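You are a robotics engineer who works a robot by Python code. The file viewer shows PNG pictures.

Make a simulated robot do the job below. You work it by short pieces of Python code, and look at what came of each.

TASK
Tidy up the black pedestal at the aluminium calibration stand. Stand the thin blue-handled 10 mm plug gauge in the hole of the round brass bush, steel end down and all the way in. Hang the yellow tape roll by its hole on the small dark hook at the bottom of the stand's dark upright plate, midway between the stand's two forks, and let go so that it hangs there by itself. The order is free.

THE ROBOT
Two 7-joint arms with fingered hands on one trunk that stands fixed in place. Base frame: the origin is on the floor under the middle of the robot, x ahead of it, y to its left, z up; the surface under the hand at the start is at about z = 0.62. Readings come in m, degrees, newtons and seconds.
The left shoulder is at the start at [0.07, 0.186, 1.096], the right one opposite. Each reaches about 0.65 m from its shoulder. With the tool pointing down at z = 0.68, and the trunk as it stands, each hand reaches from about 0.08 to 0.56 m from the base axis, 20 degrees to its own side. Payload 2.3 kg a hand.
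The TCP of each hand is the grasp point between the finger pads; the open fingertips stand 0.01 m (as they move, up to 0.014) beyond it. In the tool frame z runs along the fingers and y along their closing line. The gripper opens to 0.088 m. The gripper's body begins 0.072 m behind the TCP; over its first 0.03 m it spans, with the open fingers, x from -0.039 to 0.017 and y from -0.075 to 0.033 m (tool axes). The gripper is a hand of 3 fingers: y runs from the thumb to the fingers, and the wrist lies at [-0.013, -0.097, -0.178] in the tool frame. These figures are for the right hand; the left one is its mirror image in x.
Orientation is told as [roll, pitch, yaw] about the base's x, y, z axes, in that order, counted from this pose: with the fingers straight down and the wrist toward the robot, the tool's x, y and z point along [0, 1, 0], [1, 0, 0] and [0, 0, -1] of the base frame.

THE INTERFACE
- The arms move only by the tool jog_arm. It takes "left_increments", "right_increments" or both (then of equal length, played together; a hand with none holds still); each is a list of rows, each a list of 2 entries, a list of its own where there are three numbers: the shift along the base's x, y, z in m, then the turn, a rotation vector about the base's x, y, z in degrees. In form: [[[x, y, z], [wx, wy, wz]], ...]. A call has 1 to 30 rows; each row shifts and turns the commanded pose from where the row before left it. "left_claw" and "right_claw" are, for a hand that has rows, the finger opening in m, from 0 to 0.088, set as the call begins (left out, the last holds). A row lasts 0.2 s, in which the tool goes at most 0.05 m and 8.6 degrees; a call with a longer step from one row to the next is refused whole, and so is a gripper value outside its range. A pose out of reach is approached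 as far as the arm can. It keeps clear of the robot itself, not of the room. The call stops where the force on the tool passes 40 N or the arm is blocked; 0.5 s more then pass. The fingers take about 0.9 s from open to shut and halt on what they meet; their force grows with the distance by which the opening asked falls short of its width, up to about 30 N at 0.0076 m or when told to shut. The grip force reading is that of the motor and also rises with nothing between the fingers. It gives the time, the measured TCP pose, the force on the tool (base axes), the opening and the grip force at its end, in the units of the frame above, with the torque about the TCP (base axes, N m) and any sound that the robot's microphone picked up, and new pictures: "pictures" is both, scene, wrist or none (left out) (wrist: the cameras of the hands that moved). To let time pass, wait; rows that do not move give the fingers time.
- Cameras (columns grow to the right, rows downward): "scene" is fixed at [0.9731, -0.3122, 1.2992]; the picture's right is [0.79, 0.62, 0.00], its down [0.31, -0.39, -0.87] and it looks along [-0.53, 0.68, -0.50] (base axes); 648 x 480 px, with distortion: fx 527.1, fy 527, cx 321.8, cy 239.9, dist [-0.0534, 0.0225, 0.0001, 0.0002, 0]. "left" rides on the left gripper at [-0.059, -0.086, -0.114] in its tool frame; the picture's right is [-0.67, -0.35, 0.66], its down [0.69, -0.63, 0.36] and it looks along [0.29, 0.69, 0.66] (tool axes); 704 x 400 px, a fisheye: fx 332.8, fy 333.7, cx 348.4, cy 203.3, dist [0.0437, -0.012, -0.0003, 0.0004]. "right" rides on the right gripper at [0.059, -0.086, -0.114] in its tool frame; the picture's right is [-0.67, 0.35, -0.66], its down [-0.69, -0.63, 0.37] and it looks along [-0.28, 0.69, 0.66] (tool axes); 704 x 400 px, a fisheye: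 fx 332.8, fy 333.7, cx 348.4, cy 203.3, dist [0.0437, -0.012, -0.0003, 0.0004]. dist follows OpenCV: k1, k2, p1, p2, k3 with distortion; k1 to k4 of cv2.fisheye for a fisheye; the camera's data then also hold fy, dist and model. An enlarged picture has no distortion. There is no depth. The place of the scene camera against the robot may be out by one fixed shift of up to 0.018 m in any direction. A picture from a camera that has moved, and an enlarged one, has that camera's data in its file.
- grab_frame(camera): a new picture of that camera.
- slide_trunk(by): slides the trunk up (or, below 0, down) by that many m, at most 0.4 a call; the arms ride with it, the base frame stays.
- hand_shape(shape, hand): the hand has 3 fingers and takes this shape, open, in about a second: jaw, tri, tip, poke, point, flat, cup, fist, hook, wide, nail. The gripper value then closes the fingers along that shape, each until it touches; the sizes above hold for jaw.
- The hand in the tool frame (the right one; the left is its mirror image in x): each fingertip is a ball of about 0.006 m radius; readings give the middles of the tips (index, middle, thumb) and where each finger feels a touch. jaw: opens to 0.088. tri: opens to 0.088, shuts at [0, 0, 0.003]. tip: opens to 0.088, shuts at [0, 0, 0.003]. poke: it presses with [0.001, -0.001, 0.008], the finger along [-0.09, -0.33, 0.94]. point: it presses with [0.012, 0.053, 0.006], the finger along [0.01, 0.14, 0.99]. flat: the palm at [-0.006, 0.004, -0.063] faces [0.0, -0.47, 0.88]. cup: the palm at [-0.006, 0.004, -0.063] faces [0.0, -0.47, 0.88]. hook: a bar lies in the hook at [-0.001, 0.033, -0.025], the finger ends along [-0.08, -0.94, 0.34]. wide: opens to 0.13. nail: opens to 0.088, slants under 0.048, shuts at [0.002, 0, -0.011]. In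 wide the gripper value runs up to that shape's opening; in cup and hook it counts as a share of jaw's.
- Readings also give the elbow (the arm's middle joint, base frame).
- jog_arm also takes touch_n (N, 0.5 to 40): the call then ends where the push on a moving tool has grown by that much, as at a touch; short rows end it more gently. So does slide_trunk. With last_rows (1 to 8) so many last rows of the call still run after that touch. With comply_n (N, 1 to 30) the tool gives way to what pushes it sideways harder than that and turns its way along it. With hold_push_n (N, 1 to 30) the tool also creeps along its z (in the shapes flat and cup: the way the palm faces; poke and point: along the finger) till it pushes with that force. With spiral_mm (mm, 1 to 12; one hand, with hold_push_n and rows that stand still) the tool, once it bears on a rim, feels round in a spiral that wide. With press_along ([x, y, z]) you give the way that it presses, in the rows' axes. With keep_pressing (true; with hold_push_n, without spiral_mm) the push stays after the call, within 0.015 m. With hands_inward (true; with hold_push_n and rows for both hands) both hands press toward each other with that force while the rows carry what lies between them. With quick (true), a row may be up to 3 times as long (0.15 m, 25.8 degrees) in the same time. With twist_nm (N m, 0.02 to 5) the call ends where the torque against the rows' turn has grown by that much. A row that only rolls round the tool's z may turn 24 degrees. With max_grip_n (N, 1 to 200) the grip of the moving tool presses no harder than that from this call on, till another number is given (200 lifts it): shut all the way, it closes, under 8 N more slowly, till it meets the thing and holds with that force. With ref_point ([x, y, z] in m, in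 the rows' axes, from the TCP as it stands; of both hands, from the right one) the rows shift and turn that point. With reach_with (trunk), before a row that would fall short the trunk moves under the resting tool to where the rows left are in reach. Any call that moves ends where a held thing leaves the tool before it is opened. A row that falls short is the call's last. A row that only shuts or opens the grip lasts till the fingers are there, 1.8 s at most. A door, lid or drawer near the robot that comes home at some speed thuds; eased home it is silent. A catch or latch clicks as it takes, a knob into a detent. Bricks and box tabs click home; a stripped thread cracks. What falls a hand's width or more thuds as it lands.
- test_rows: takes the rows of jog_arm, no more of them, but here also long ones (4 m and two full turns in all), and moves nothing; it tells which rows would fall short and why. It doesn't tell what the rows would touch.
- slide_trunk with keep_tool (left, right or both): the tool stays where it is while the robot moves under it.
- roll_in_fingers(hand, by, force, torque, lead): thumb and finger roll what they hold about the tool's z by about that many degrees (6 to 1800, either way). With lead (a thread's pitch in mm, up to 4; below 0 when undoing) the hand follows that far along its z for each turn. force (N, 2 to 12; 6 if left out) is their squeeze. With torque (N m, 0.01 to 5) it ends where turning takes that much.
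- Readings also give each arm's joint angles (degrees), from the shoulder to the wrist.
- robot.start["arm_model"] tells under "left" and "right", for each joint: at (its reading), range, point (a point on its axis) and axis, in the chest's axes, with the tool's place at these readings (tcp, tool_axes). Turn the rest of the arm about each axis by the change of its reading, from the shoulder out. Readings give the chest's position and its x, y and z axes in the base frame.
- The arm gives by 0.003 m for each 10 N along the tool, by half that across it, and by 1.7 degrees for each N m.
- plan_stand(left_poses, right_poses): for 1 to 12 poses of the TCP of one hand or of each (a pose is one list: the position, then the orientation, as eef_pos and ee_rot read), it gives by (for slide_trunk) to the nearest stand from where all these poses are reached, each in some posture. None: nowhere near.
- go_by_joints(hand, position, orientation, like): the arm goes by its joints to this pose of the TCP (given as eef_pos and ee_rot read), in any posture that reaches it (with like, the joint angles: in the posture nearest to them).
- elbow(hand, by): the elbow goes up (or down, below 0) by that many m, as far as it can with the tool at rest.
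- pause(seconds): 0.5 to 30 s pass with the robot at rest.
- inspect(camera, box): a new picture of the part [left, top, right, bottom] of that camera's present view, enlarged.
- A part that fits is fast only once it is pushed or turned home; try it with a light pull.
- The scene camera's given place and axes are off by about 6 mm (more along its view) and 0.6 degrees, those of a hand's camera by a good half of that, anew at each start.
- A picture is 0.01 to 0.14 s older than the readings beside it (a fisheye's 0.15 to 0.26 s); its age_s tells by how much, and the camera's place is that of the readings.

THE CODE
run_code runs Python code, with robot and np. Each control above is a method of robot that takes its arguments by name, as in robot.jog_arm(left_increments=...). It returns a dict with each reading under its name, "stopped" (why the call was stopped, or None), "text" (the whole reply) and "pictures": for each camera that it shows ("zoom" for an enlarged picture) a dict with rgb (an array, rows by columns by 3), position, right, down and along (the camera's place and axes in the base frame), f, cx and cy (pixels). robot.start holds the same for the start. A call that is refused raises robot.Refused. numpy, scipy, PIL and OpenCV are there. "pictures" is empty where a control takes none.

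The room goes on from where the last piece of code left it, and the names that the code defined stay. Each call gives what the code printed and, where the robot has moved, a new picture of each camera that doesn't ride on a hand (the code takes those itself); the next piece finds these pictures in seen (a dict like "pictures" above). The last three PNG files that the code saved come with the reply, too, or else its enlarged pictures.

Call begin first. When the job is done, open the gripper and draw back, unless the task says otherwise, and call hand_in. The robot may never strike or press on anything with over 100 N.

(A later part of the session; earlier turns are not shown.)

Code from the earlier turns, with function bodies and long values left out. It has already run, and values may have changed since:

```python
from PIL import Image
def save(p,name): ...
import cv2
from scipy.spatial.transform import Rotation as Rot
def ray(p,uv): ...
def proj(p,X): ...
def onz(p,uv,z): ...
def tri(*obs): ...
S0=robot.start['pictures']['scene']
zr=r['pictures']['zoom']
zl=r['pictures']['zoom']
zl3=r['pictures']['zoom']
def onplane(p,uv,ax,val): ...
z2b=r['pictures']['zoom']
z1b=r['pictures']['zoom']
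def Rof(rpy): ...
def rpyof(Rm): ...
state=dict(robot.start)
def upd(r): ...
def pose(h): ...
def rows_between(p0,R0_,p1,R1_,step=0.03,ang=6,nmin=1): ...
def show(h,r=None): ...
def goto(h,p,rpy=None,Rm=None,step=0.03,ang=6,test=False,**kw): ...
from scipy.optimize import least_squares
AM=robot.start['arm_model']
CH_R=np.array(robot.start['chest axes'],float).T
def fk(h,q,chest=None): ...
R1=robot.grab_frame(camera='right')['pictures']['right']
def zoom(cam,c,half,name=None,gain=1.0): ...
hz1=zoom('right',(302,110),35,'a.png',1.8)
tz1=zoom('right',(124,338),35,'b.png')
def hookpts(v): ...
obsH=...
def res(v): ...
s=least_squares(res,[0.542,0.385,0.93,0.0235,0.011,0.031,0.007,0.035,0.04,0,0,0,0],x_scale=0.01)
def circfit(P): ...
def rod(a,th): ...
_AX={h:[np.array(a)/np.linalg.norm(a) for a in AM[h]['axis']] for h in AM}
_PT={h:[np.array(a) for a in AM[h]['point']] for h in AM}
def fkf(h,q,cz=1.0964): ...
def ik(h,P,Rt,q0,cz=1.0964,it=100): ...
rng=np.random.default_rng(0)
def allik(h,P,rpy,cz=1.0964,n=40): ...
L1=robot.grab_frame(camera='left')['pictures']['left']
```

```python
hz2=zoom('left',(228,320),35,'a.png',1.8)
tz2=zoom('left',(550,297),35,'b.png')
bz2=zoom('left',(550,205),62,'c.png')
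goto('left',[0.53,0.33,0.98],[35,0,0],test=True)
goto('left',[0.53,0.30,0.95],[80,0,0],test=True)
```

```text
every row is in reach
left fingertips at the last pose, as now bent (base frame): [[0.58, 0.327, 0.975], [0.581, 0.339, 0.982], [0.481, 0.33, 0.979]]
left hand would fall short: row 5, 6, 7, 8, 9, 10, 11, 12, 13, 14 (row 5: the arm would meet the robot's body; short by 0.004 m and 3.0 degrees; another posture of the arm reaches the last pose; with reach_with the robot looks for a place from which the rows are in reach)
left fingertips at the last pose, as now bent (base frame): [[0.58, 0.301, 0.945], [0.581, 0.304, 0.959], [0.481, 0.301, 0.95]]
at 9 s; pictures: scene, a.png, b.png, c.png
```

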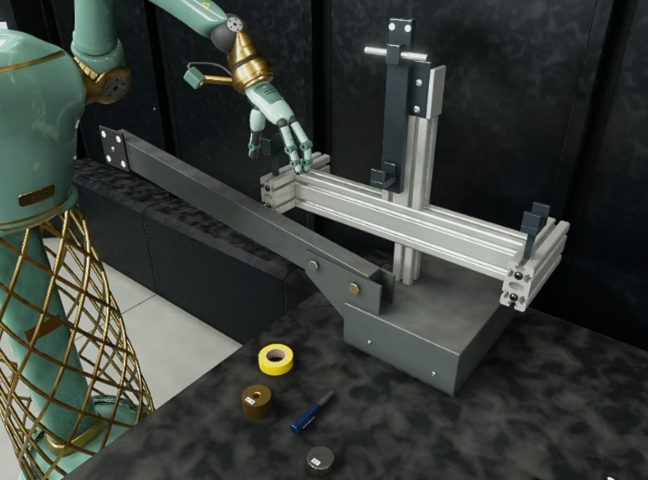

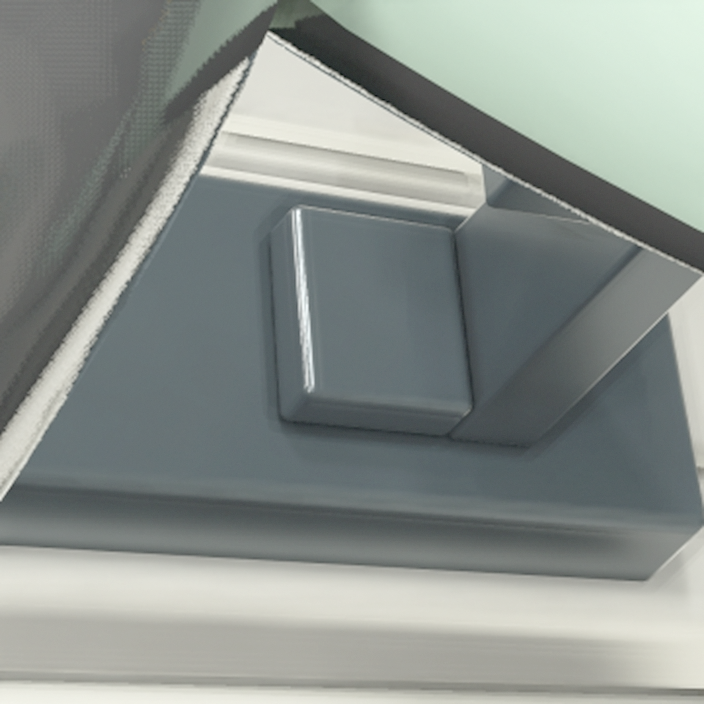

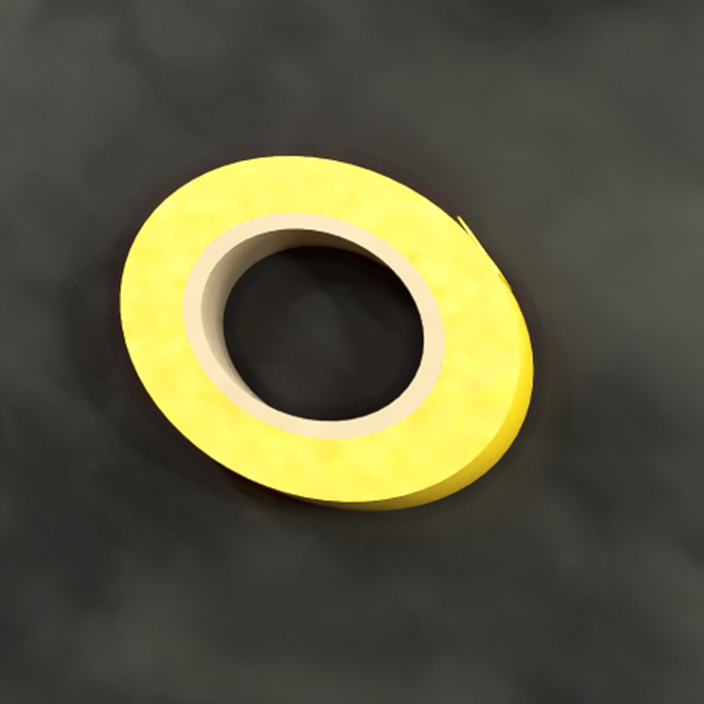

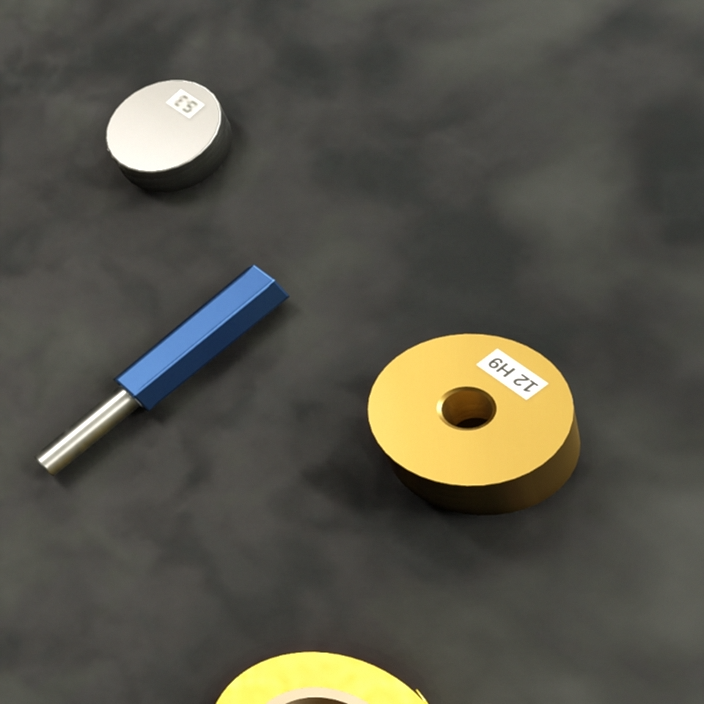

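```python
r=goto('left',[0.535,0.33,0.98],[35,0,0])
L2=robot.grab_frame(camera='left')['pictures']['left']; save(L2,'a.png')
uv=proj(L2,[0.536,0.40,0.943])[0]; print(uv)
hz3=zoom('left',uv,55,'b.png',1.8)
goto('left',[0.535,0.33,0.94],[80,0,0],test=True)
def testpath(h,wps,**kw):
    p0,Ra=pose(h); rows=[]
    for p,rpy in wps:
        Rb=Rof(rpy) if np.ndim(rpy)==1 else rpy
        rows+=rows_between(p0,Ra,p,Rb,0.08,15); p0=np.array(p,float);Ra=Rb
    print(len(rows),robot.test_rows(**{h+'_increments':rows},**kw)['text'])
testpath('left',[((0.536,0.385,0.96),(30,0,0)),((0.536,0.397,0.94),(35,0,0)),((0.536,0.41,0.927),(85,0,0)),((0.536,0.33,0.927),(85,0,0))])
```

```text
left pos [0.5371, 0.3287, 0.9792] rot [34.8, -0.1, 0.1] F [-0.1, -0.5, -0.7] w 0.0876 gf 0.0 elb [0.2656, 0.1241, 1.1948] q [121.0, -20.1, -46.9, 78.8, -119.3, 20.3, 121.9] stop None chest [0.0051, -0.0017, 1.097]
[388.9828 324.6713]
left hand would fall short: row 3, 4, 5, 6, 7, 8 (row 3: the arm would meet the robot's body; short by 0.005 m and 6.0 degrees; another posture of the arm reaches the last pose; with reach_with the robot looks for a place from which the rows are in reach)
left fingertips at the last pose, as now bent (base frame): [[0.583, 0.332, 0.935], [0.584, 0.336, 0.949], [0.484, 0.333, 0.94]]
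7 every row is in reach
left fingertips at the last pose, as now bent (base frame): [[0.584, 0.332, 0.922], [0.585, 0.334, 0.936], [0.485, 0.332, 0.928]]
at 11 s; pictures: scene, a.png, b.png
```

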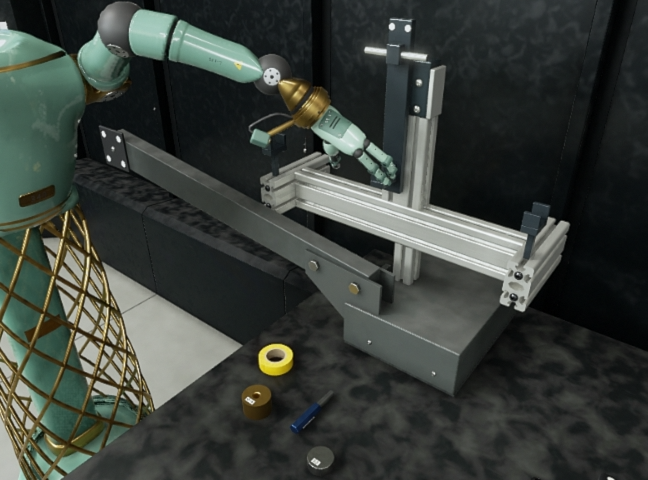

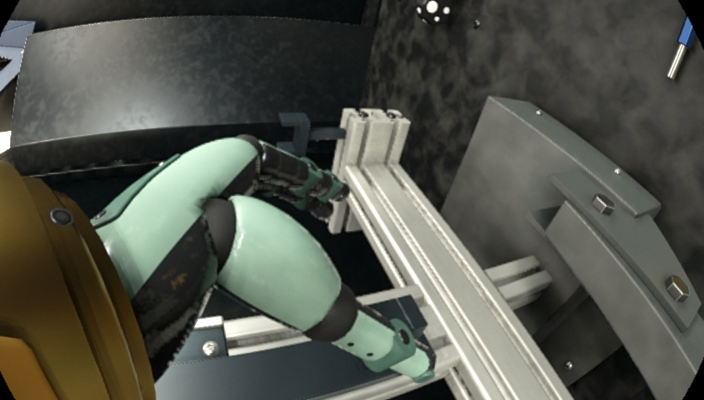

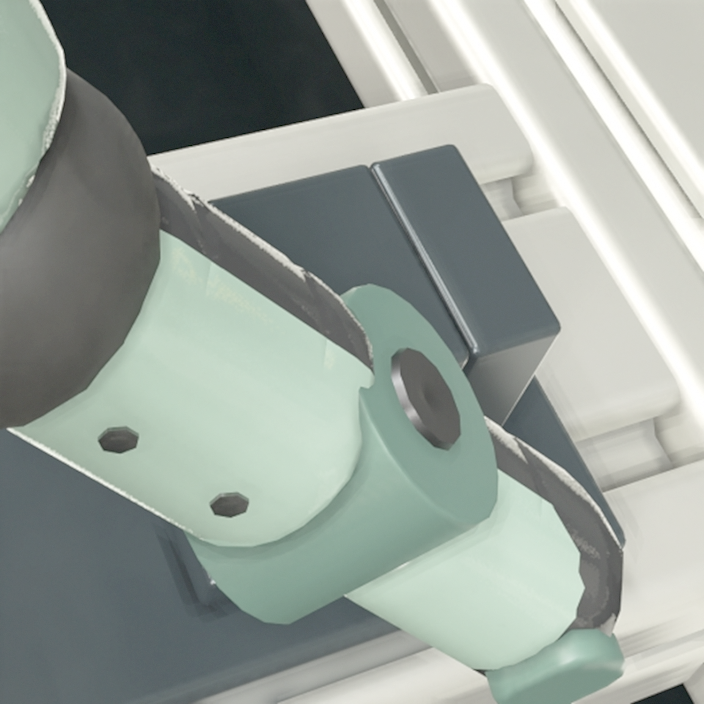

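```python
r=goto('left',[0.50,0.345,1.02],[35,0,0])
r=upd(robot.elbow(hand='left',by=0.05)); show('left')
L3=robot.grab_frame(camera='left')['pictures']['left']; save(L3,'a.png')
uv=proj(L3,[0.536,0.41,0.943])[0]; print(uv)
hz4=zoom('left',uv,50,'b.png',1.8)
```

```text
left pos [0.4994, 0.3458, 1.0206] rot [34.8, 0.0, -0.5] F [0.8, -0.1, -1.0] w 0.0876 gf 0.1 elb [0.2394, 0.1318, 1.2425] q [135.6, -17.6, -40.8, 90.7, -121.5, 18.2, 111.7] stop None chest [0.005, -0.0016, 1.097]
left pos [0.4973, 0.3465, 1.0196] rot [34.8, -0.1, -0.4] F [0.1, 0.1, 0.5] w 0.0876 gf 0.0 elb [0.2315, 0.1532, 1.2574] q [140.4, -11.4, -31.4, 91.2, -150.4, 12.1, 133.7] stop None chest [0.0048, -0.0008, 1.0959]
[416.7654 266.5605]
at 13 s; pictures: scene, a.png, b.png
```

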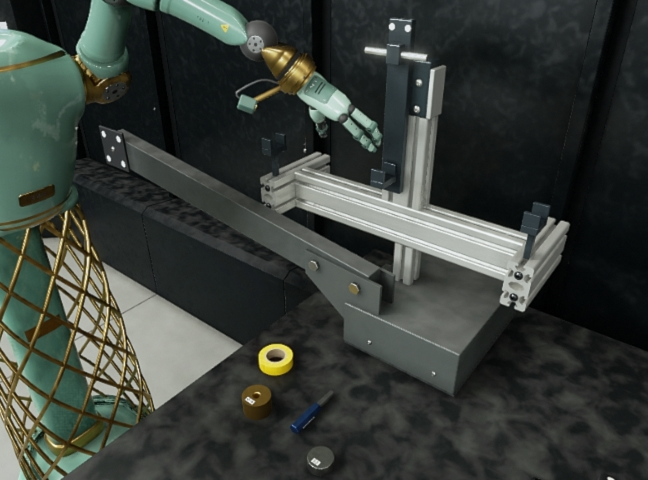

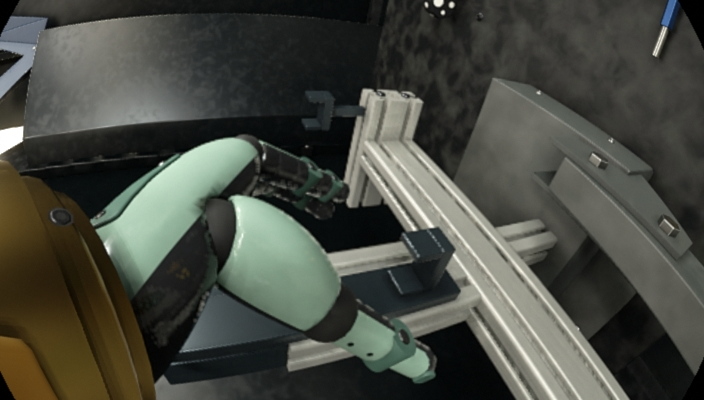

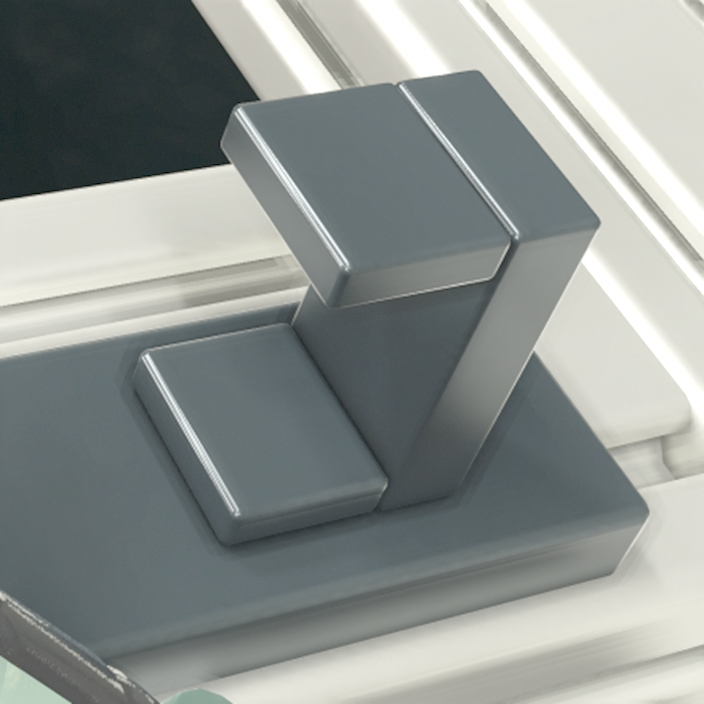

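```python
r=goto('left',[0.47,0.24,0.95],[10,0,0])
r=goto('left',[0.45,0.204,0.82],[0,0,0])
L4=robot.grab_frame(camera='left')['pictures']['left']; save(L4,'a.png')
uv=proj(L4,[[0.45,0.204,0.637],[0.504,0.10,0.648],[0.585,0.15,0.625]]); print(uv)
tz3=zoom('left',uv[0],50,'b.png')
bz3=zoom('left',(uv[1]+uv[2])/2,95,'c.png')
```

```text
left pos [0.4705, 0.2393, 0.9501] rot [10.2, 0.3, 0.1] F [-0.1, 0.0, -0.1] w 0.0876 gf 0.0 elb [0.2188, 0.1819, 1.2739] q [145.6, -2.4, -10.6, 105.4, -138.4, 3.9, 131.3] stop None chest [0.0045, -0.0007, 1.0959]
left pos [0.4505, 0.2029, 0.8223] rot [0.2, -0.4, 0.0] F [0.0, 0.4, -0.4] w 0.0876 gf 0.0 elb [0.2567, 0.2916, 1.1762] q [119.2, 29.2, 17.7, 108.1, -150.8, -28.7, 122.6] stop None chest [0.0054, -0.0002, 1.0976]
[[488.7982 313.1196]
 [535.2389 190.7637]
 [458.7055 185.9548]]
at 17 s; pictures: scene, a.png, b.png, c.png
```

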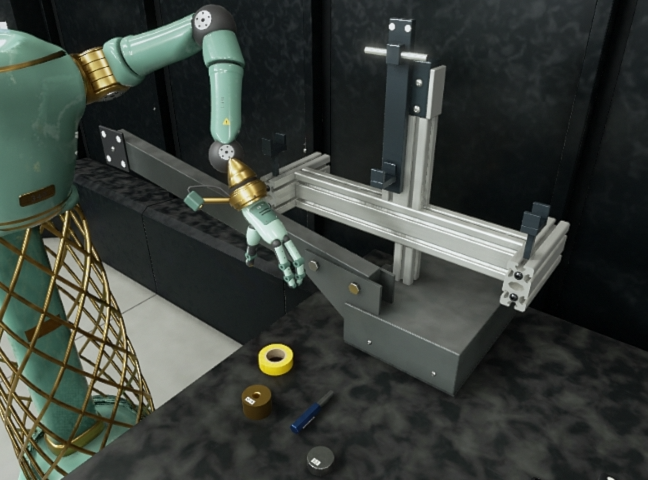

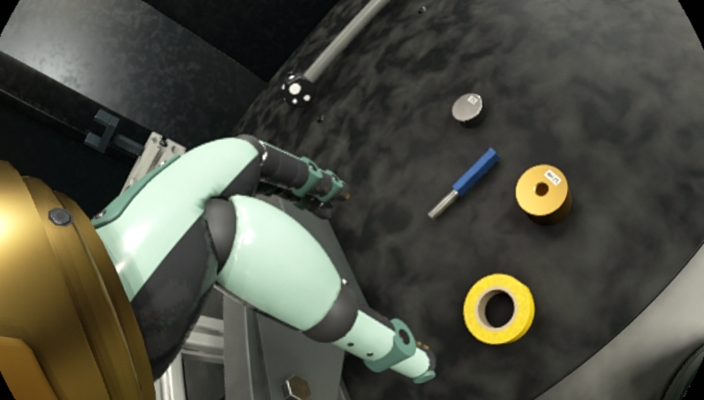

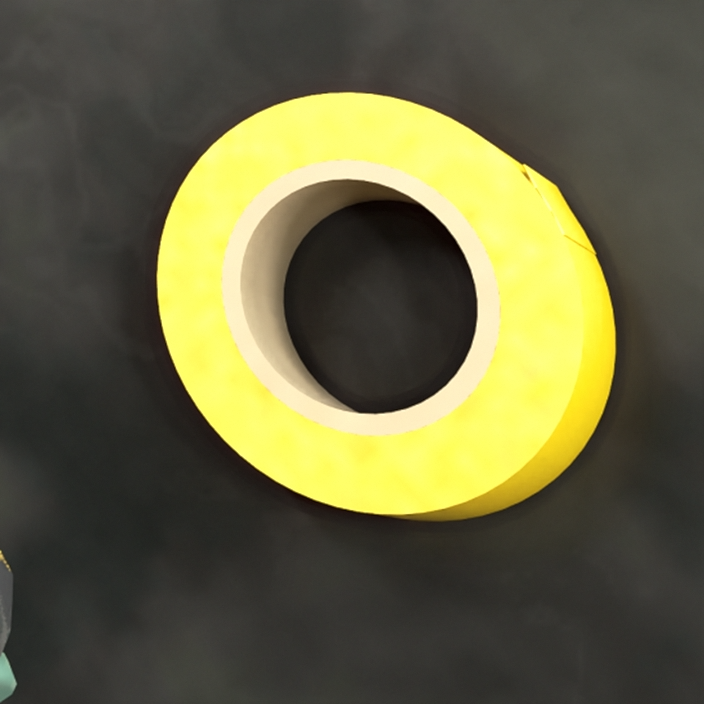

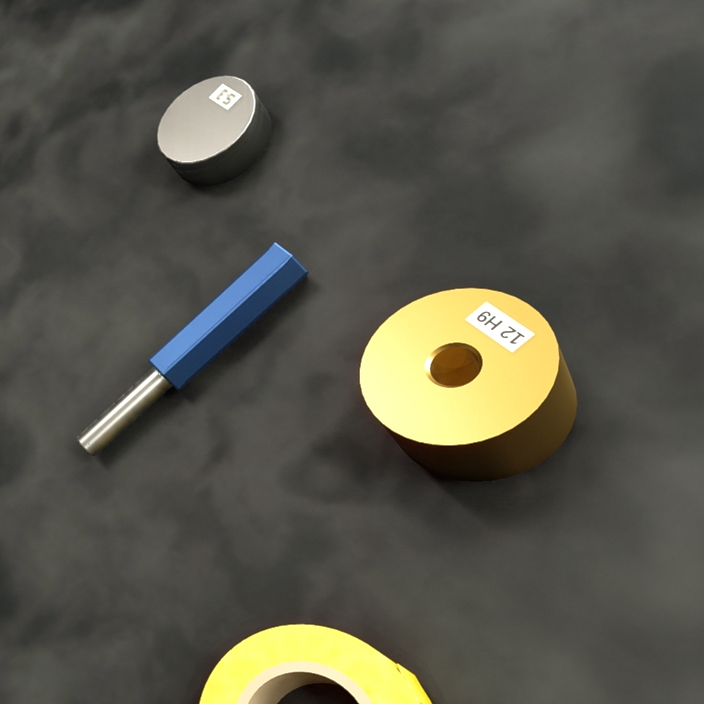

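```python
CAL={'left':np.zeros(6),'right':np.zeros(6),'scene':np.zeros(6)}
def corr(p,cam,d=None):
    d=CAL[cam] if d is None else d
    B=np.array([p['right'],p['down'],p['along']],float).T
    u,_,vt=np.linalg.svd(B); B=u@vt
    B2=B@Rot.from_rotvec(d[3:]).as_matrix()
    q=dict(p); q['position']=np.array(p['position'])+B@d[:3]; q['right'],q['down'],q['along']=B2.T
    return q
from scipy import ndimage as ndi
def snap(p,uv,rad=4):
    if '_g' not in p:
        im=np.asarray(p['rgb']).astype(float)
        gx=ndi.gaussian_filter(im,(1.2,1.2,0),order=(0,1,0)); gy=ndi.gaussian_filter(im,(1.2,1.2,0),order=(1,0,0))
        p['_g']=(np.sqrt((gx**2+gy**2).sum(2)),gx,gy)
    g,gx,gy=p['_g']; u,v=int(round(uv[0])),int(round(uv[1]))
    w=(slice(max(0,v-rad),v+rad+1),slice(max(0,u-rad),u+rad+1))
    T=np.array([[(gx[w]**2).sum(),(gx[w]*gy[w]).sum()],[(gx[w]*gy[w]).sum(),(gy[w]**2).sum()]])
    n=np.linalg.eigh(T)[1][:,1]; ts=np.linspace(-rad,rad,8*rad+1)
    vals=ndi.map_coordinates(g,[uv[1]+ts*n[1],uv[0]+ts*n[0]],order=2,mode='nearest')
    t=ts[np.argmax(vals)]
    return (uv[0]+t*n[0],uv[1]+t*n[1]) if abs(t)<rad else tuple(uv)
circ=[ # pic, cam, {circle: pts}
(tz3,'left',dict(To=[(345,92),(157,280),(220,146),(230,450),(390,514),(470,133)],Ti=[(348,179),(241,280),(477,305),(372,414),(275,205),(440,228),(272,365),(450,384)],Tib=[(284,300),(385,200),(315,225),(315,380)],Tob=[(616,345),(580,457),(450,520),(520,503)])),
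(bz3,'left',dict(Bo=[(470,288),(360,378),(560,355),(450,445),(395,315),(530,308),(525,420),(385,425)],Bob=[(577,405),(480,480),(545,457)])),
(bz2,'left',dict(Bo=[(470,334),(368,408),(574,408),(472,486),(400,355),(545,358),(545,462),(397,462)],Bob=[(580,445),(490,514),(550,494)])),
(tz2,'left',dict(To=[(290,155),(120,298),(170,195),(180,432),(420,197)],Ti=[(298,229),(202,306),(330,421),(425,343)],Tib=[(223,320),(318,246)],Tob=[(534,370),(385,511),(490,468)])),
(zl,'left',dict(To=[(280,470),(208,527)],Ti=[(280,494),(237,526),(314,526),(273,558)],Bo=[(372,282),(302,330),(416,317),(350,366)])),
(zr,'right',dict(Bo=[(452,376),(404,415),(499,410),(452,452)],To=[(118,375),(210,319)],Ti=[(160,378),(254,370),(210,343),(205,403)])),
(tz1,'right',dict(To=[(436,155),(583,280),(216,345),(300,203),(530,181),(550,370)],Ti=[(307,322),(428,220),(511,290),(390,394),(340,257),(480,355)],Tob=[(179,378),(200,445),(200,305)],Tib=[(390,254),(445,272),(472,322)])),
(z1b,'scene',dict(To=[(280,41),(201,95),(355,92),(278,145)],Ti=[(234,94),(321,93),(278,63),(277,123)],Tib=[(280,99)],Tob=[(275,183)],Bo=[(192,226),(123,280),(258,272),(190,327)],Bob=[(192,388)])),
]
circ=[(p,c,{k:[snap(p,uv) for uv in v] for k,v in d.items()}) for p,c,d in circ]
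hobs=[(hz1,'right',obsH[0][1]),(z2b,'scene',obsH[1][1]),
 (hz4,'left',dict(TR=(234,102),TRb=(219,147),TL=(348,271),TLb=(328,310),MR=(396,83),ML=(514,240),BR=(478,69),BL=(601,221),bTL=(238,518),bTR=(140,349),bBL=(389,485),bBR=(291,321),aBL=(452,497))),
 (hz3,'left',dict(BR=(455,143),BL=(562,329),MR=(372,165),ML=(472,359))),
 (hz2,'left',dict(bTL=(311,396),bTR=(293,204),bBR=(456,231),bBL=(473,411),aBL=(531,447)))]
pobs=[[(S0,'scene',(369,342)),(L3,'left',(611,140)),(L2,'left',(617,172)),(L1,'left',(435,283)),(zr,'right',(247,94)),(R1,'right',(208,277)),(zl3,'left',(248,213)),(L4,'left',(345,281))],
      [(S0,'scene',(433,374)),(L3,'left',(539,92)),(L2,'left',(539,113)),(L1,'left',(397,225)),(zr,'right',(438,22)),(R1,'right',(272,294)),(zl3,'left',(188,139))]]
def resBA(v):
    D=dict(left=v[0:6],right=v[6:12],scene=v[12:18]); hk=hookpts(v[18:28])
    tx,ty,zt,Ro,Ri,zs,bx,by,zb,Rb=v[28:38]
    C=dict(To=(tx,ty,zt,Ro),Ti=(tx,ty,zt,Ri),Tib=(tx,ty,zs,Ri),Tob=(tx,ty,zs,Ro),Bo=(bx,by,zb,Rb),Bob=(bx,by,zs,Rb))
    out=[]
    for p,c,d in circ:
        q=corr(p,c,D[c])
        for k,pts in d.items():
            cx,cy,z,r_=C[k]
            for uv in pts:
                X=onz(q,uv,z); out.append((np.hypot(X[0]-cx,X[1]-cy)-r_)/0.0004)
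    for p,c,d in hobs:
        q=corr(p,c,D[c])
        for k,uv in d.items():
            dist=np.linalg.norm(hk[k]-q['position']); out+=list((proj(q,hk[k])[0]-uv)/q['f']*dist/0.0005)
    for i,ob in enumerate(pobs):
        X=v[38+3*i:41+3*i]
        for p,c,uv in ob:
            q=corr(p,c,D[c]); out+=list((proj(q,X)[0]-uv)/q['f']/0.003)
    pri=np.r_[v[0:3]/0.003,v[3:6]/0.006,v[6:9]/0.003,v[9:12]/0.006,v[12:15]/0.01,v[15:18]/0.01]
    return np.r_[out,pri]
v0=np.r_[np.zeros(18),s.x[:10],0.45,0.204,0.637,0.031,0.0175,0.616,0.504,0.10,0.648,0.0225,0.58,0.32,0.66,0.7,0.32,0.66]
sb=least_squares(resBA,v0,x_scale=0.01,loss='soft_l1')
v=sb.x; cov=np.linalg.inv(sb.jac.T@sb.jac); sd=np.sqrt(np.diag(cov))
print('L',v[:6],sd[:6]);print('R',v[6:12]);print('S',v[12:18]);print('hook',v[18:28],sd[18:28]);print('tape/bush',v[28:38],sd[28:38]);print(v[38:]);print(np.round(sb.fun,1))
```

```text
L [ 0.0005  0.0035  0.0018  0.0117 -0.0013  0.0054] [0.0006 0.0006 0.0004 0.0012 0.0009 0.0011]
R [ 0.0003  0.0017 -0.0053 -0.0024  0.0046 -0.0043]
S [-0.0164 -0.0033  0.0031  0.0006  0.003   0.0024]
hook [ 0.5305  0.3782  0.9322  0.0232  0.0108  0.0309  0.0056  0.0392  0.0445
 -0.0058] [0.0007 0.0012 0.001  0.0002 0.0003 0.0003 0.0005 0.0004 0.0005 0.0056]
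tape/bush [0.4485 0.1972 0.6418 0.0307 0.0171 0.6231 0.4973 0.0978 0.6545 0.0239] [0.0004 0.0006 0.0011 0.0001 0.0001 0.0012 0.0005 0.0005 0.0011 0.0001]
[0.5725 0.3148 0.6584 0.7021 0.3132 0.6602]
[ 0.4 -0.5 -2.5 -1.1 -0.9  0.4  0.6 -0.3  0.2 -0.7  0.2 -1.4 -0.8 -0.2
 -0.   1.1  0.8 -0.8 -0.4 -0.8 -1.5 -1.1 -0.4 -0.2 -0.4  0.5 -0.4 -0.7
  0.4  0.1 -0.8 -0.3 -0.7 -0.  -0.4  0.7  0.3 -0.3  0.3  0.7 -0.2  0.1
 -0.2 -0.1 -0.5  0.2 -0.3  0.9 -0.4 -0.5  0.3  1.   0.3  0.4 -0.   0.
  0.6  0.4  0.3  1.  -0.7  0.3  0.   1.   1.8 -0.4  1.2 -0.5  1.7  0.2
  0.7 -1.1  0.2 -0.4 -0.1 -0.6 -1.4  0.2  0.4  0.2  0.3 -1.4  0.4  0.1
  0.3  0.3  0.1 -0.2  0.5 -0.2  0.4  0.3  0.3  0.1  0.1 -0.   0.6  0.5
  0.2  0.1  0.2 -0.  -0.1 -0.4 -0.2  0.7  0.  -0.3  0.2 -0.2  0.1 -1.1
 -1.7 -0.9  0.1  0.3  0.2  0.3  0.6 -0.   0.7  0.   0.2 -0.1 -1.1  0.2
 -0.3 -0.2  0.2  0.4  0.2 -0.4 -2.   0.  -0.6 -0.7  0.1  0.3 -0.7 -0.2
  0.1  0.4 -0.2  0.   0.1 -0.1  0.2  0.3  0.1 -0.  -0.2 -0.3  1.   0.2
  0.   0.1  1.   0.2 -0.4 -0.   0.2  0.5  0.2  0.1  0.   0.9  0.2  0.3
  0.5  0.8  0.9 -0.4  1.1  0.3  1.8  1.   0.4  0.   1.6  1.4  0.2 -1.4
 -1.1 -0.8 -1.  -1.7 -1.7 -0.6 -2.  -0.9 -2.   0.7 -0.2 -0.4 -0.5  0.3
 -1.   0.  -1.1  0.   0.1  0.3  0.2  0.1 -3.1  0.2 -0.2  0.2 -1.   0.5
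  0.2  0.8  0.9 -0.4  1.6 -0.4 -0.7 -0.2  0.7 -0.9 -2.1  0.8  0.7  1.3
 -0.7 -1.  -0.1  0.7  1.2  0.2  1.2  0.6  2.  -0.2  0.9  0.1  0.6 -1.8
 -0.4  0.8 -0.7 -1.6 -0.3  0.3  0.1  0.3  0.2]
at 17 s; pictures: none, as the robot has not moved
```

```python
CAL.update(left=v[0:6].copy(),right=v[6:12].copy(),scene=v[12:18].copy()); HK=v[18:28].copy()
def go(h,p,rpy=None,Rm=None,fix=2,tol=0.0007,**kw):
    Rb=Rm if Rm is not None else (Rof(rpy) if rpy is not None else pose(h)[1])
    r=goto(h,p,Rm=Rb,**kw)
    for _ in range(fix):
        if r['stopped']: break
        p0,Ra=pose(h); e=np.linalg.norm(p0-np.array(p)); a=Rot.from_matrix(Rb@Ra.T).magnitude()*57.3
        if (e<tol and a<0.4) or e>0.01: break
        r=goto(h,p,Rm=Rb,**kw)
    return r
def overlay(p,cam,curves,name,gain=1.0):
    im=(255*(np.asarray(p['rgb'])/255.)**(1/gain)).astype(np.uint8).copy(); q=corr(p,cam)
    for c,col in curves:
        uv=proj(q,c)
        if len(uv)==1: cv2.drawMarker(im,tuple(int(x) for x in uv[0]),col,cv2.MARKER_CROSS,12,1)
        else: cv2.polylines(im,[np.round(uv*16).astype(np.int32)],False,col,1,cv2.LINE_AA,4)
    Image.fromarray(im).save(name)
def circle(c,r_,ax=(0,0,1),n=60):
    ax=np.array(ax,float);ax/=np.linalg.norm(ax); a=np.cross(ax,[1,0,0] if abs(ax[0])<.9 else [0,1,0]);a/=np.linalg.norm(a);b=np.cross(ax,a)
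    t=np.linspace(0,2*np.pi,n); return np.array(c)+r_*(np.outer(np.cos(t),a)+np.outer(np.sin(t),b))
r=go('left',[0.4485,0.196,0.685],[0,0,0])
L5=robot.grab_frame(camera='left')['pictures']['left']; save(L5,'a.png')
uv=proj(corr(L5,'left'),[[0.4485,0.1972,0.637]])[0]
tz4=zoom('left',uv,80)
overlay(tz4,'left',[(circle((0.4485,0.1972,0.6418),0.0307),(255,0,0)),(circle((0.4485,0.1972,0.6418),0.0171),(255,0,0)),(circle((0.4485,0.1972,0.6231),0.0171),(0,255,0))],'b.png')
```

```text
left pos [0.4482, 0.1993, 0.6825] rot [-0.1, 0.3, 0.0] F [-0.3, -0.2, 0.8] w 0.0876 gf 0.1 elb [0.2583, 0.2997, 1.0359] q [77.1, 33.9, 44.0, 81.6, -164.7, -32.3, 114.2] stop None chest [0.0041, -0.0, 1.0961]
left pos [0.4494, 0.1933, 0.6867] rot [-0.1, 0.3, -0.1] F [0.5, 0.4, -0.4] w 0.0876 gf 0.0 elb [0.262, 0.2991, 1.0368] q [77.8, 33.5, 43.8, 82.4, -164.0, -32.9, 114.0] stop None chest [0.0042, -0.0001, 1.0961]
left pos [0.4474, 0.1979, 0.6861] rot [-0.1, -0.4, 0.0] F [-0.1, 0.8, -0.2] w 0.0876 gf 0.0 elb [0.2541, 0.3069, 1.0259] q [74.0, 36.2, 49.9, 82.1, -165.0, -33.9, 109.3] stop None chest [0.004, 0.0003, 1.0962]
at 20 s; pictures: scene, a.png, b.png
```

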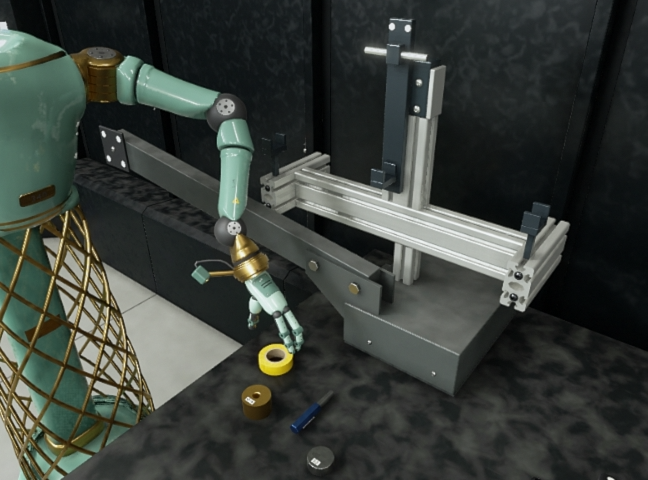

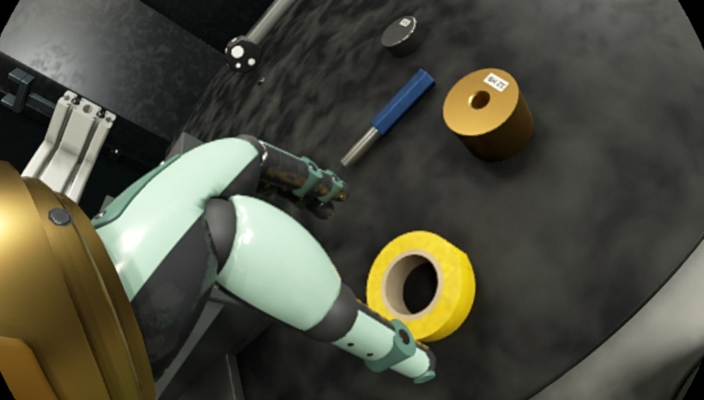

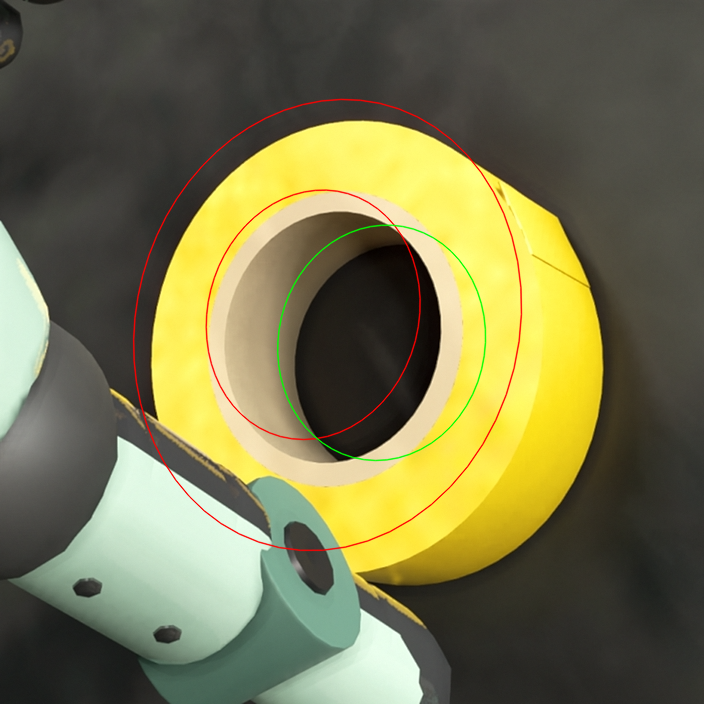

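```python
r=upd(robot.pause(seconds=1.0)); show('left'); print(r['text'])
print(tz4['position'],tz4['along'],tz4['age_s'])
tz5=zoom('left',uv,80); print(tz5['position'],tz5['along'])
overlay(tz5,'left',[(circle((0.4485,0.1972,0.6418),0.0307),(255,0,0)),(circle((0.4485,0.1972,0.6418),0.0171),(255,0,0)),(circle((0.4485,0.1972,0.6231),0.0171),(0,255,0))],'b.png')
print(fkf('left',state['left_joint angles'])[0])
sz=zoom('scene',(275,335),50)
P,Rt=pose('left')
tips=[P+Rt@np.array(t) for t in state['left_fingertips']]
overlay(sz,'scene',[(circle((0.4485,0.1972,0.6418),0.0307),(255,0,0))]+[(t,(255,0,0)) for t in tips],'c.png')
```

```text
left pos [0.4476, 0.1974, 0.6861] rot [-0.1, -0.4, -0.1] F [0.9, -0.1, -0.1] w 0.0876 gf 0.1 elb [0.2541, 0.3069, 1.0259] q [74.0, 36.2, 49.8, 82.1, -165.0, -33.9, 109.4] stop None chest [0.0042, -0.0, 1.0963]
clock: 20.5
left_eef_pos: [0.4476, 0.1974, 0.6861]
left_ee_rot: [-0.1, -0.4, -0.1]
left_wrist_force: [0.9, -0.1, -0.1]
left_mean force: [0.11, 0.14, -0.19]
left_torque: [0.02, 0.02, 0.01]
left_gripper_width: 0.0876
left_finger_force: 0.1
left_shape: jaw
left_fingertips: [[-0.0045, 0.0494, 0.0022], [0.0085, 0.0501, 0.0028], [-0.0001, -0.05, 0.0]]
left_joint angles: [74.0, 36.2, 49.8, 82.1, -165.0, -33.9, 109.4]
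left_elbow: [0.2541, 0.3069, 1.0259]
right_eef_pos: [0.3991, -0.1988, 1.0489]
right_ee_rot: [0.1, -0.2, 0.2]
right_wrist_force: [-0.1, 0.0, 0.6]
right_mean force: [-0.05, 0.03, -0.15]
right_torque: [0.0, 0.01, -0.01]
right_gripper_width: 0.0876
right_finger_force: 0.1
right_shape: jaw
right_fingertips: [[0.0045, 0.0489, 0.0023], [-0.009, 0.0498, 0.0028], [0.0012, -0.0503, 0.0014]]
right_joint angles: [155.7, 54.3, 45.9, 119.4, 94.9, 64.4, -122.4]
right_elbow: [0.146, -0.3615, 1.2243]
trunk travel left (down, up): [-0.654, 0.186]
chest position: [0.0042, -0.0, 1.0963]
chest axes: [[1.0, 0.0, -0.0045], [0.0, 1.0, 0.0002], [0.0045, -0.0002, 1.0]]
[0.3604 0.1379 0.7971] [ 0.6982  0.283  -0.6575] 0.175
[0.3605 0.1375 0.7971] [ 0.6982  0.2826 -0.6576]
[0.4496 0.1985 0.6855]
at 21 s; pictures: scene, b.png, c.png
```

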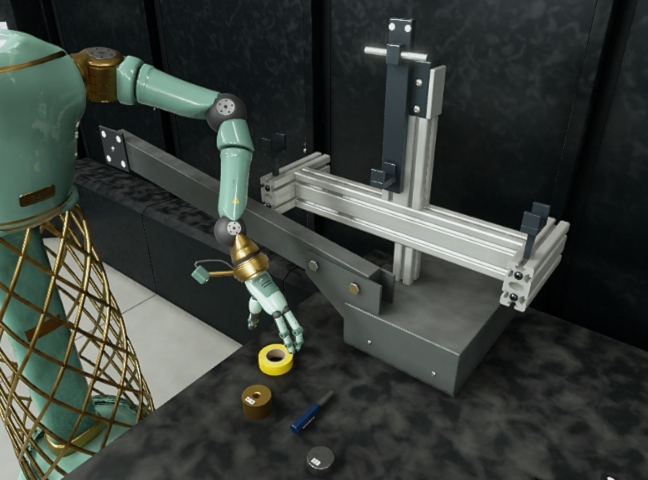

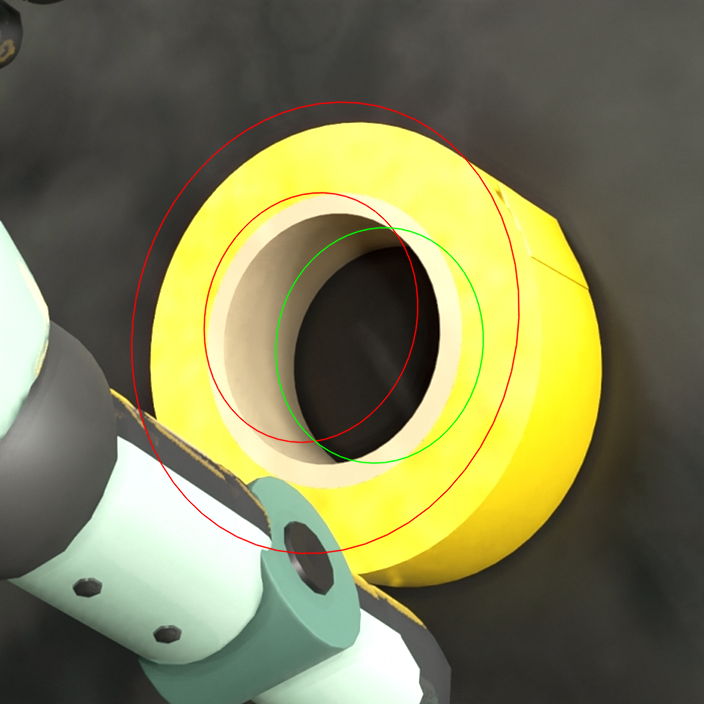

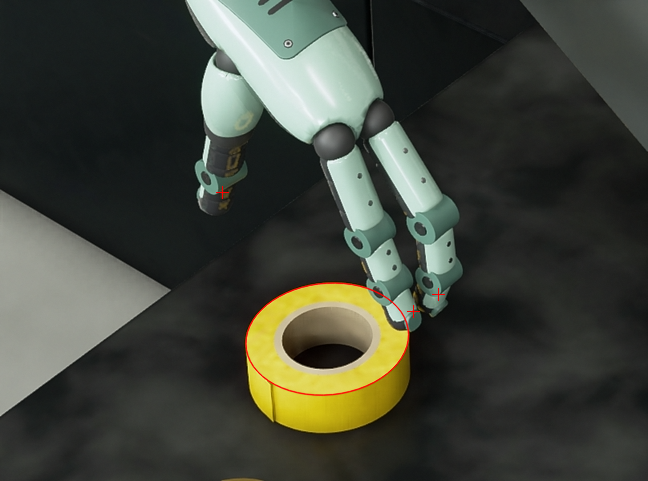

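```python
bz4=zoom('left',(488,112),55,'a.png')
gz4=zoom('left',(388,118),58,'b.png')
fz=zoom('left',(370,280),118,'c.png')
```

```text
at 21 s; pictures: a.png, b.png, c.png
```

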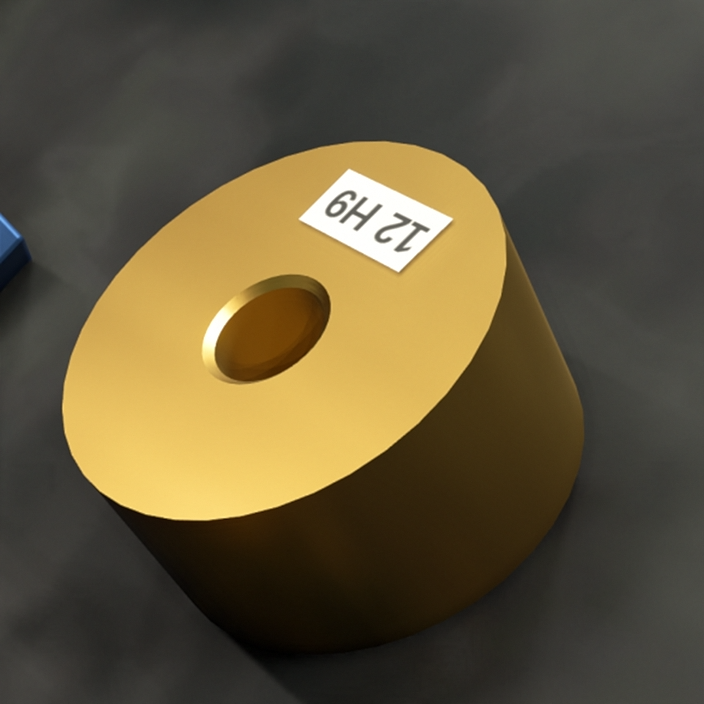

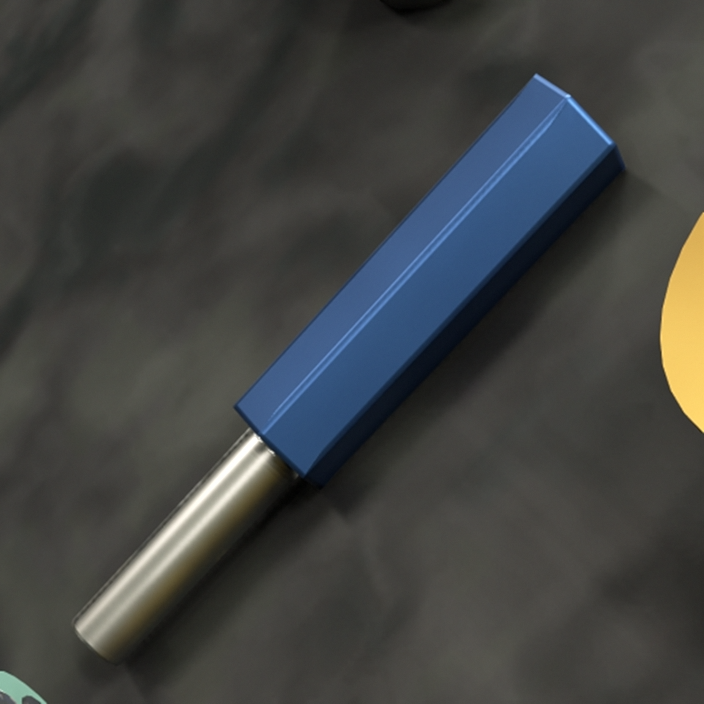

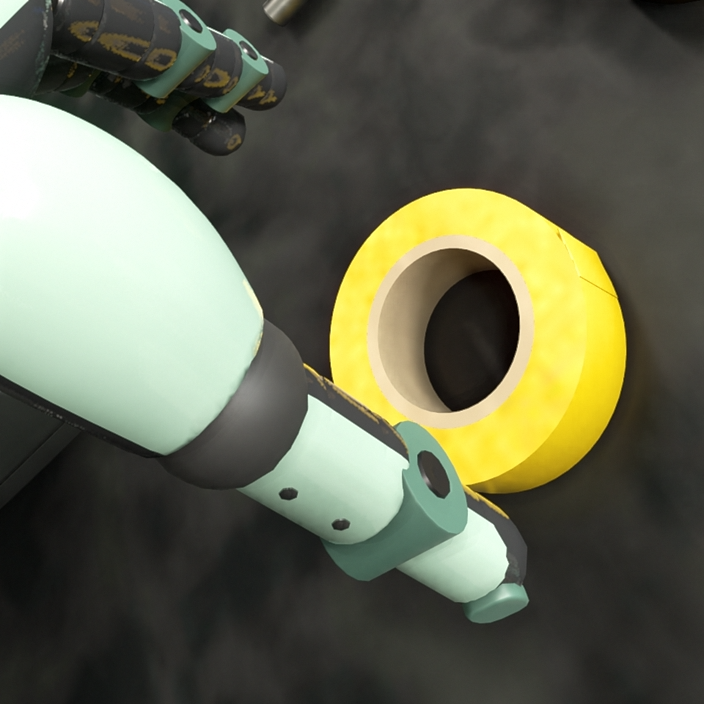

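```python
circ+= [(tz5,'left',{k:[snap(tz5,uv) for uv in v_] for k,v_ in dict(To=[(360,122),(151,360),(215,197),(470,162)],Ti=[(340,214),(224,350),(440,330),(325,464),(260,255),(410,420)],Tib=[(294,365),(325,283),(305,425)],Tob=[(602,365),(550,520),(430,586)]).items()}),
 (bz4,'left',{k:[snap(bz4,uv) for uv in v_] for k,v_ in dict(Bo=[(375,141),(63,405),(505,245),(195,520),(190,207),(400,440),(470,168),(85,475)],Bob=[(584,425),(530,555),(420,628)]).items()})]
pobs+=[[(bz4,'left',(399,272)),(bz3,'left',(513,352)),(bz2,'left',(527,401)),(zl,'left',(391,316)),(z1b,'scene',(152,283)),(zr,'right',(460,433))],
 [(bz4,'left',(299,218)),(bz3,'left',(465,319)),(bz2,'left',(476,365)),(zl,'left',(363,299)),(z1b,'scene',(183,303)),(zr,'right',(481,414))],
 [(bz4,'left',(350,169)),(bz3,'left',(486,302)),(bz2,'left',(496,348)),(zl,'left',(375,289)),(z1b,'scene',(171,316)),(zr,'right',(489,422))],
 [(bz4,'left',(454,220)),(bz3,'left',(534,333)),(bz2,'left',(548,383)),(zl,'left',(401,305)),(z1b,'scene',(137,296)),(zr,'right',(468,441))]]
def gaugepts(g):
    x,y,z,yaw,Rc,Lh,Lt=g; Rz=Rot.from_euler('z',yaw).as_matrix(); d={}
    for nm,a in dict(fs=0,ft=60,nt=120,ns=180,nb=240,fb=300).items():
        for e,yy in (('e',0),('s',Lh)):
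            d[e+nm]=Rz@np.array([Rc*np.cos(np.radians(a)),yy,Rc*np.sin(np.radians(a))])+[x,y,z]
    d['tip']=Rz@np.array([0,Lt,0])+[x,y,z]; return d
gobs=[(gz4,'left',dict(eft=(536,73),ent=(570,95),ens=(616,144),enb=(626,166),sft=(234,406),snt=(260,433),sns=(304,478),tip=(95,642))),
 (bz3,'left',dict(eft=(276,242),ent=(293,255),ens=(308,271),sft=(150,361),snt=(164,375),sns=(178,389),tip=(86,446))),
 (bz2,'left',dict(eft=(254,265),ent=(275,279),ens=(289,295),sft=(117,379),snt=(135,395),sns=(148,410),tip=(45,466))),
 (z1b,'scene',dict(ens=(342,420),ent=(351,409),eft=(370,422),efs=(380,443),efb=(371,453),enb=(352,440),snt=(458,307),sft=(477,318),sfs=(485,337),tip=(532,260)))]
def vkey(p): return tuple(np.round(np.array(p['position'])/0.004))
allp=[(p,c) for p,c,_ in circ+hobs+gobs]+[(p,c) for ob in pobs for p,c,_ in ob]
views=[]
def vid(p,c):
    if c=='scene': return -1
    for i,(pos,cc) in enumerate(views):
        if cc==c and np.linalg.norm(pos-p['position'])<0.003: return i
    views.append((np.array(p['position']),c)); return len(views)-1
for p,c in allp: vid(p,c)
NV=len(views); NP=len(pobs); print(NV)
def resBA(v):
    D=dict(left=v[0:6],right=v[6:12],scene=v[12:18]); hk=hookpts(v[18:28])
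    tx,ty,zt,Ro,Ri,zs,bx,by,zb,Rb=v[28:38]; gp=gaugepts(v[38:45]); PV=v[45+3*NP:].reshape(-1,6)
    C=dict(To=(tx,ty,zt,Ro),Ti=(tx,ty,zt,Ri),Tib=(tx,ty,zs,Ri),Tob=(tx,ty,zs,Ro),Bo=(bx,by,zb,Rb),Bob=(bx,by,zs,Rb))
    out=[]; cache={}
    def cq(p,c):
        if id(p) not in cache:
            i=vid(p,c); cache[id(p)]=corr(p,c,D[c]+(PV[i] if i>=0 else 0))
        return cache[id(p)]
    for p,c,d in circ:
        q=cq(p,c)
        for k,pts in d.items():
            cx,cy,z,r_=C[k]
            for uv in pts:
                X=onz(q,uv,z); out.append((np.hypot(X[0]-cx,X[1]-cy)-r_)/0.0002)
    for obs,M in ((hobs,hk),(gobs,gp)):
      for p,c,d in obs:
        q=cq(p,c)
        for k,uv in d.items():
            dist=np.linalg.norm(M[k]-q['position']); out+=list((proj(q,M[k])[0]-uv)/q['f']*dist/0.0004)
    for i,ob in enumerate(pobs):
        X=v[45+3*i:48+3*i]
        for p,c,uv in ob:
            q=cq(p,c); out+=list((proj(q,X)[0]-uv)/1.2)
    pri=np.r_[v[0:3]/0.003,v[3:6]/0.006,v[6:9]/0.003,v[9:12]/0.006,v[12:15]/0.01,v[15:18]/0.01,(PV/[.0005,.0005,.0005,.0015,.0015,.0015]).ravel()]
    return np.r_[out,pri]
v0=np.r_[v[:38],0.58,0.097,0.63,0,0.008,0.065,0.1,v[38:44],[0.51,0.085,0.654]*4,np.zeros(6*NV)]
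sb=least_squares(resBA,v0,x_scale=0.01,loss='soft_l1',max_nfev=25)
v2=sb.x; cov=np.linalg.inv(sb.jac.T@sb.jac); sd=np.sqrt(np.diag(cov))
print('L',v2[:6],sd[:6]);print('R',v2[6:12]);print('S',v2[12:18]);print('hook',v2[18:28],sd[18:28]);print('tape/bush',v2[28:38],sd[28:38]);print('gauge',v2[38:45]);print(v2[45+3*NP:].reshape(-1,6),[np.round(x[0],2) for x in views]);print(np.std(sb.fun),np.abs(sb.fun).max())
```

```text
8
L [-0.0021  0.0008  0.0037  0.009  -0.0016  0.0035] [0.0017 0.0018 0.002  0.003  0.0021 0.0023]
R [ 0.0016  0.0009 -0.0035 -0.0017  0.0053 -0.0043]
S [-0.0145 -0.0026  0.0012  0.0006  0.005   0.0012]
hook [ 0.5339  0.3794  0.9324  0.0233  0.0108  0.0309  0.0058  0.0394  0.0448
 -0.0058] [0.0025 0.002  0.0016 0.0002 0.0002 0.0003 0.0004 0.0003 0.0005 0.0052]
tape/bush [0.4525 0.1984 0.6417 0.0308 0.0171 0.6231 0.5017 0.0989 0.6547 0.0239] [0.0024 0.0014 0.0021 0.0001 0.0001 0.0022 0.0024 0.0014 0.0021 0.0001]
gauge [ 0.5813  0.0984  0.6313 -0.0002  0.0086  0.0592  0.0988]
[[-0.0007  0.     -0.0006 -0.0008 -0.0003 -0.0006]
 [ 0.0001 -0.0002  0.0012 -0.0009 -0.0001 -0.0002]
 [ 0.0003 -0.      0.0008 -0.0008 -0.0001 -0.0006]
 [ 0.     -0.0017 -0.0002  0.0008 -0.0002  0.0012]
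 [ 0.0004  0.0011  0.001  -0.0002  0.0008 -0.0012]
 [-0.0025 -0.0024  0.0004  0.0007 -0.0005 -0.0001]
 [ 0.0007  0.0009 -0.0003 -0.0005  0.0005  0.0001]
 [ 0.0001 -0.0002 -0.0002  0.0002  0.0002 -0.0001]] [array([0.36, 0.14, 0.93]), array([0.35, 0.18, 1.11]), array([0.24, 0.24, 1.15]), array([0.38, 0.06, 1.14]), array([0.33, 0.04, 1.08]), array([0.36, 0.14, 0.8 ]), array([0.41, 0.23, 1.08]), array([0.45, 0.22, 1.04])]
1.521181282169377 16.40059467683282
at 21 s; pictures: none, as the robot has not moved
```

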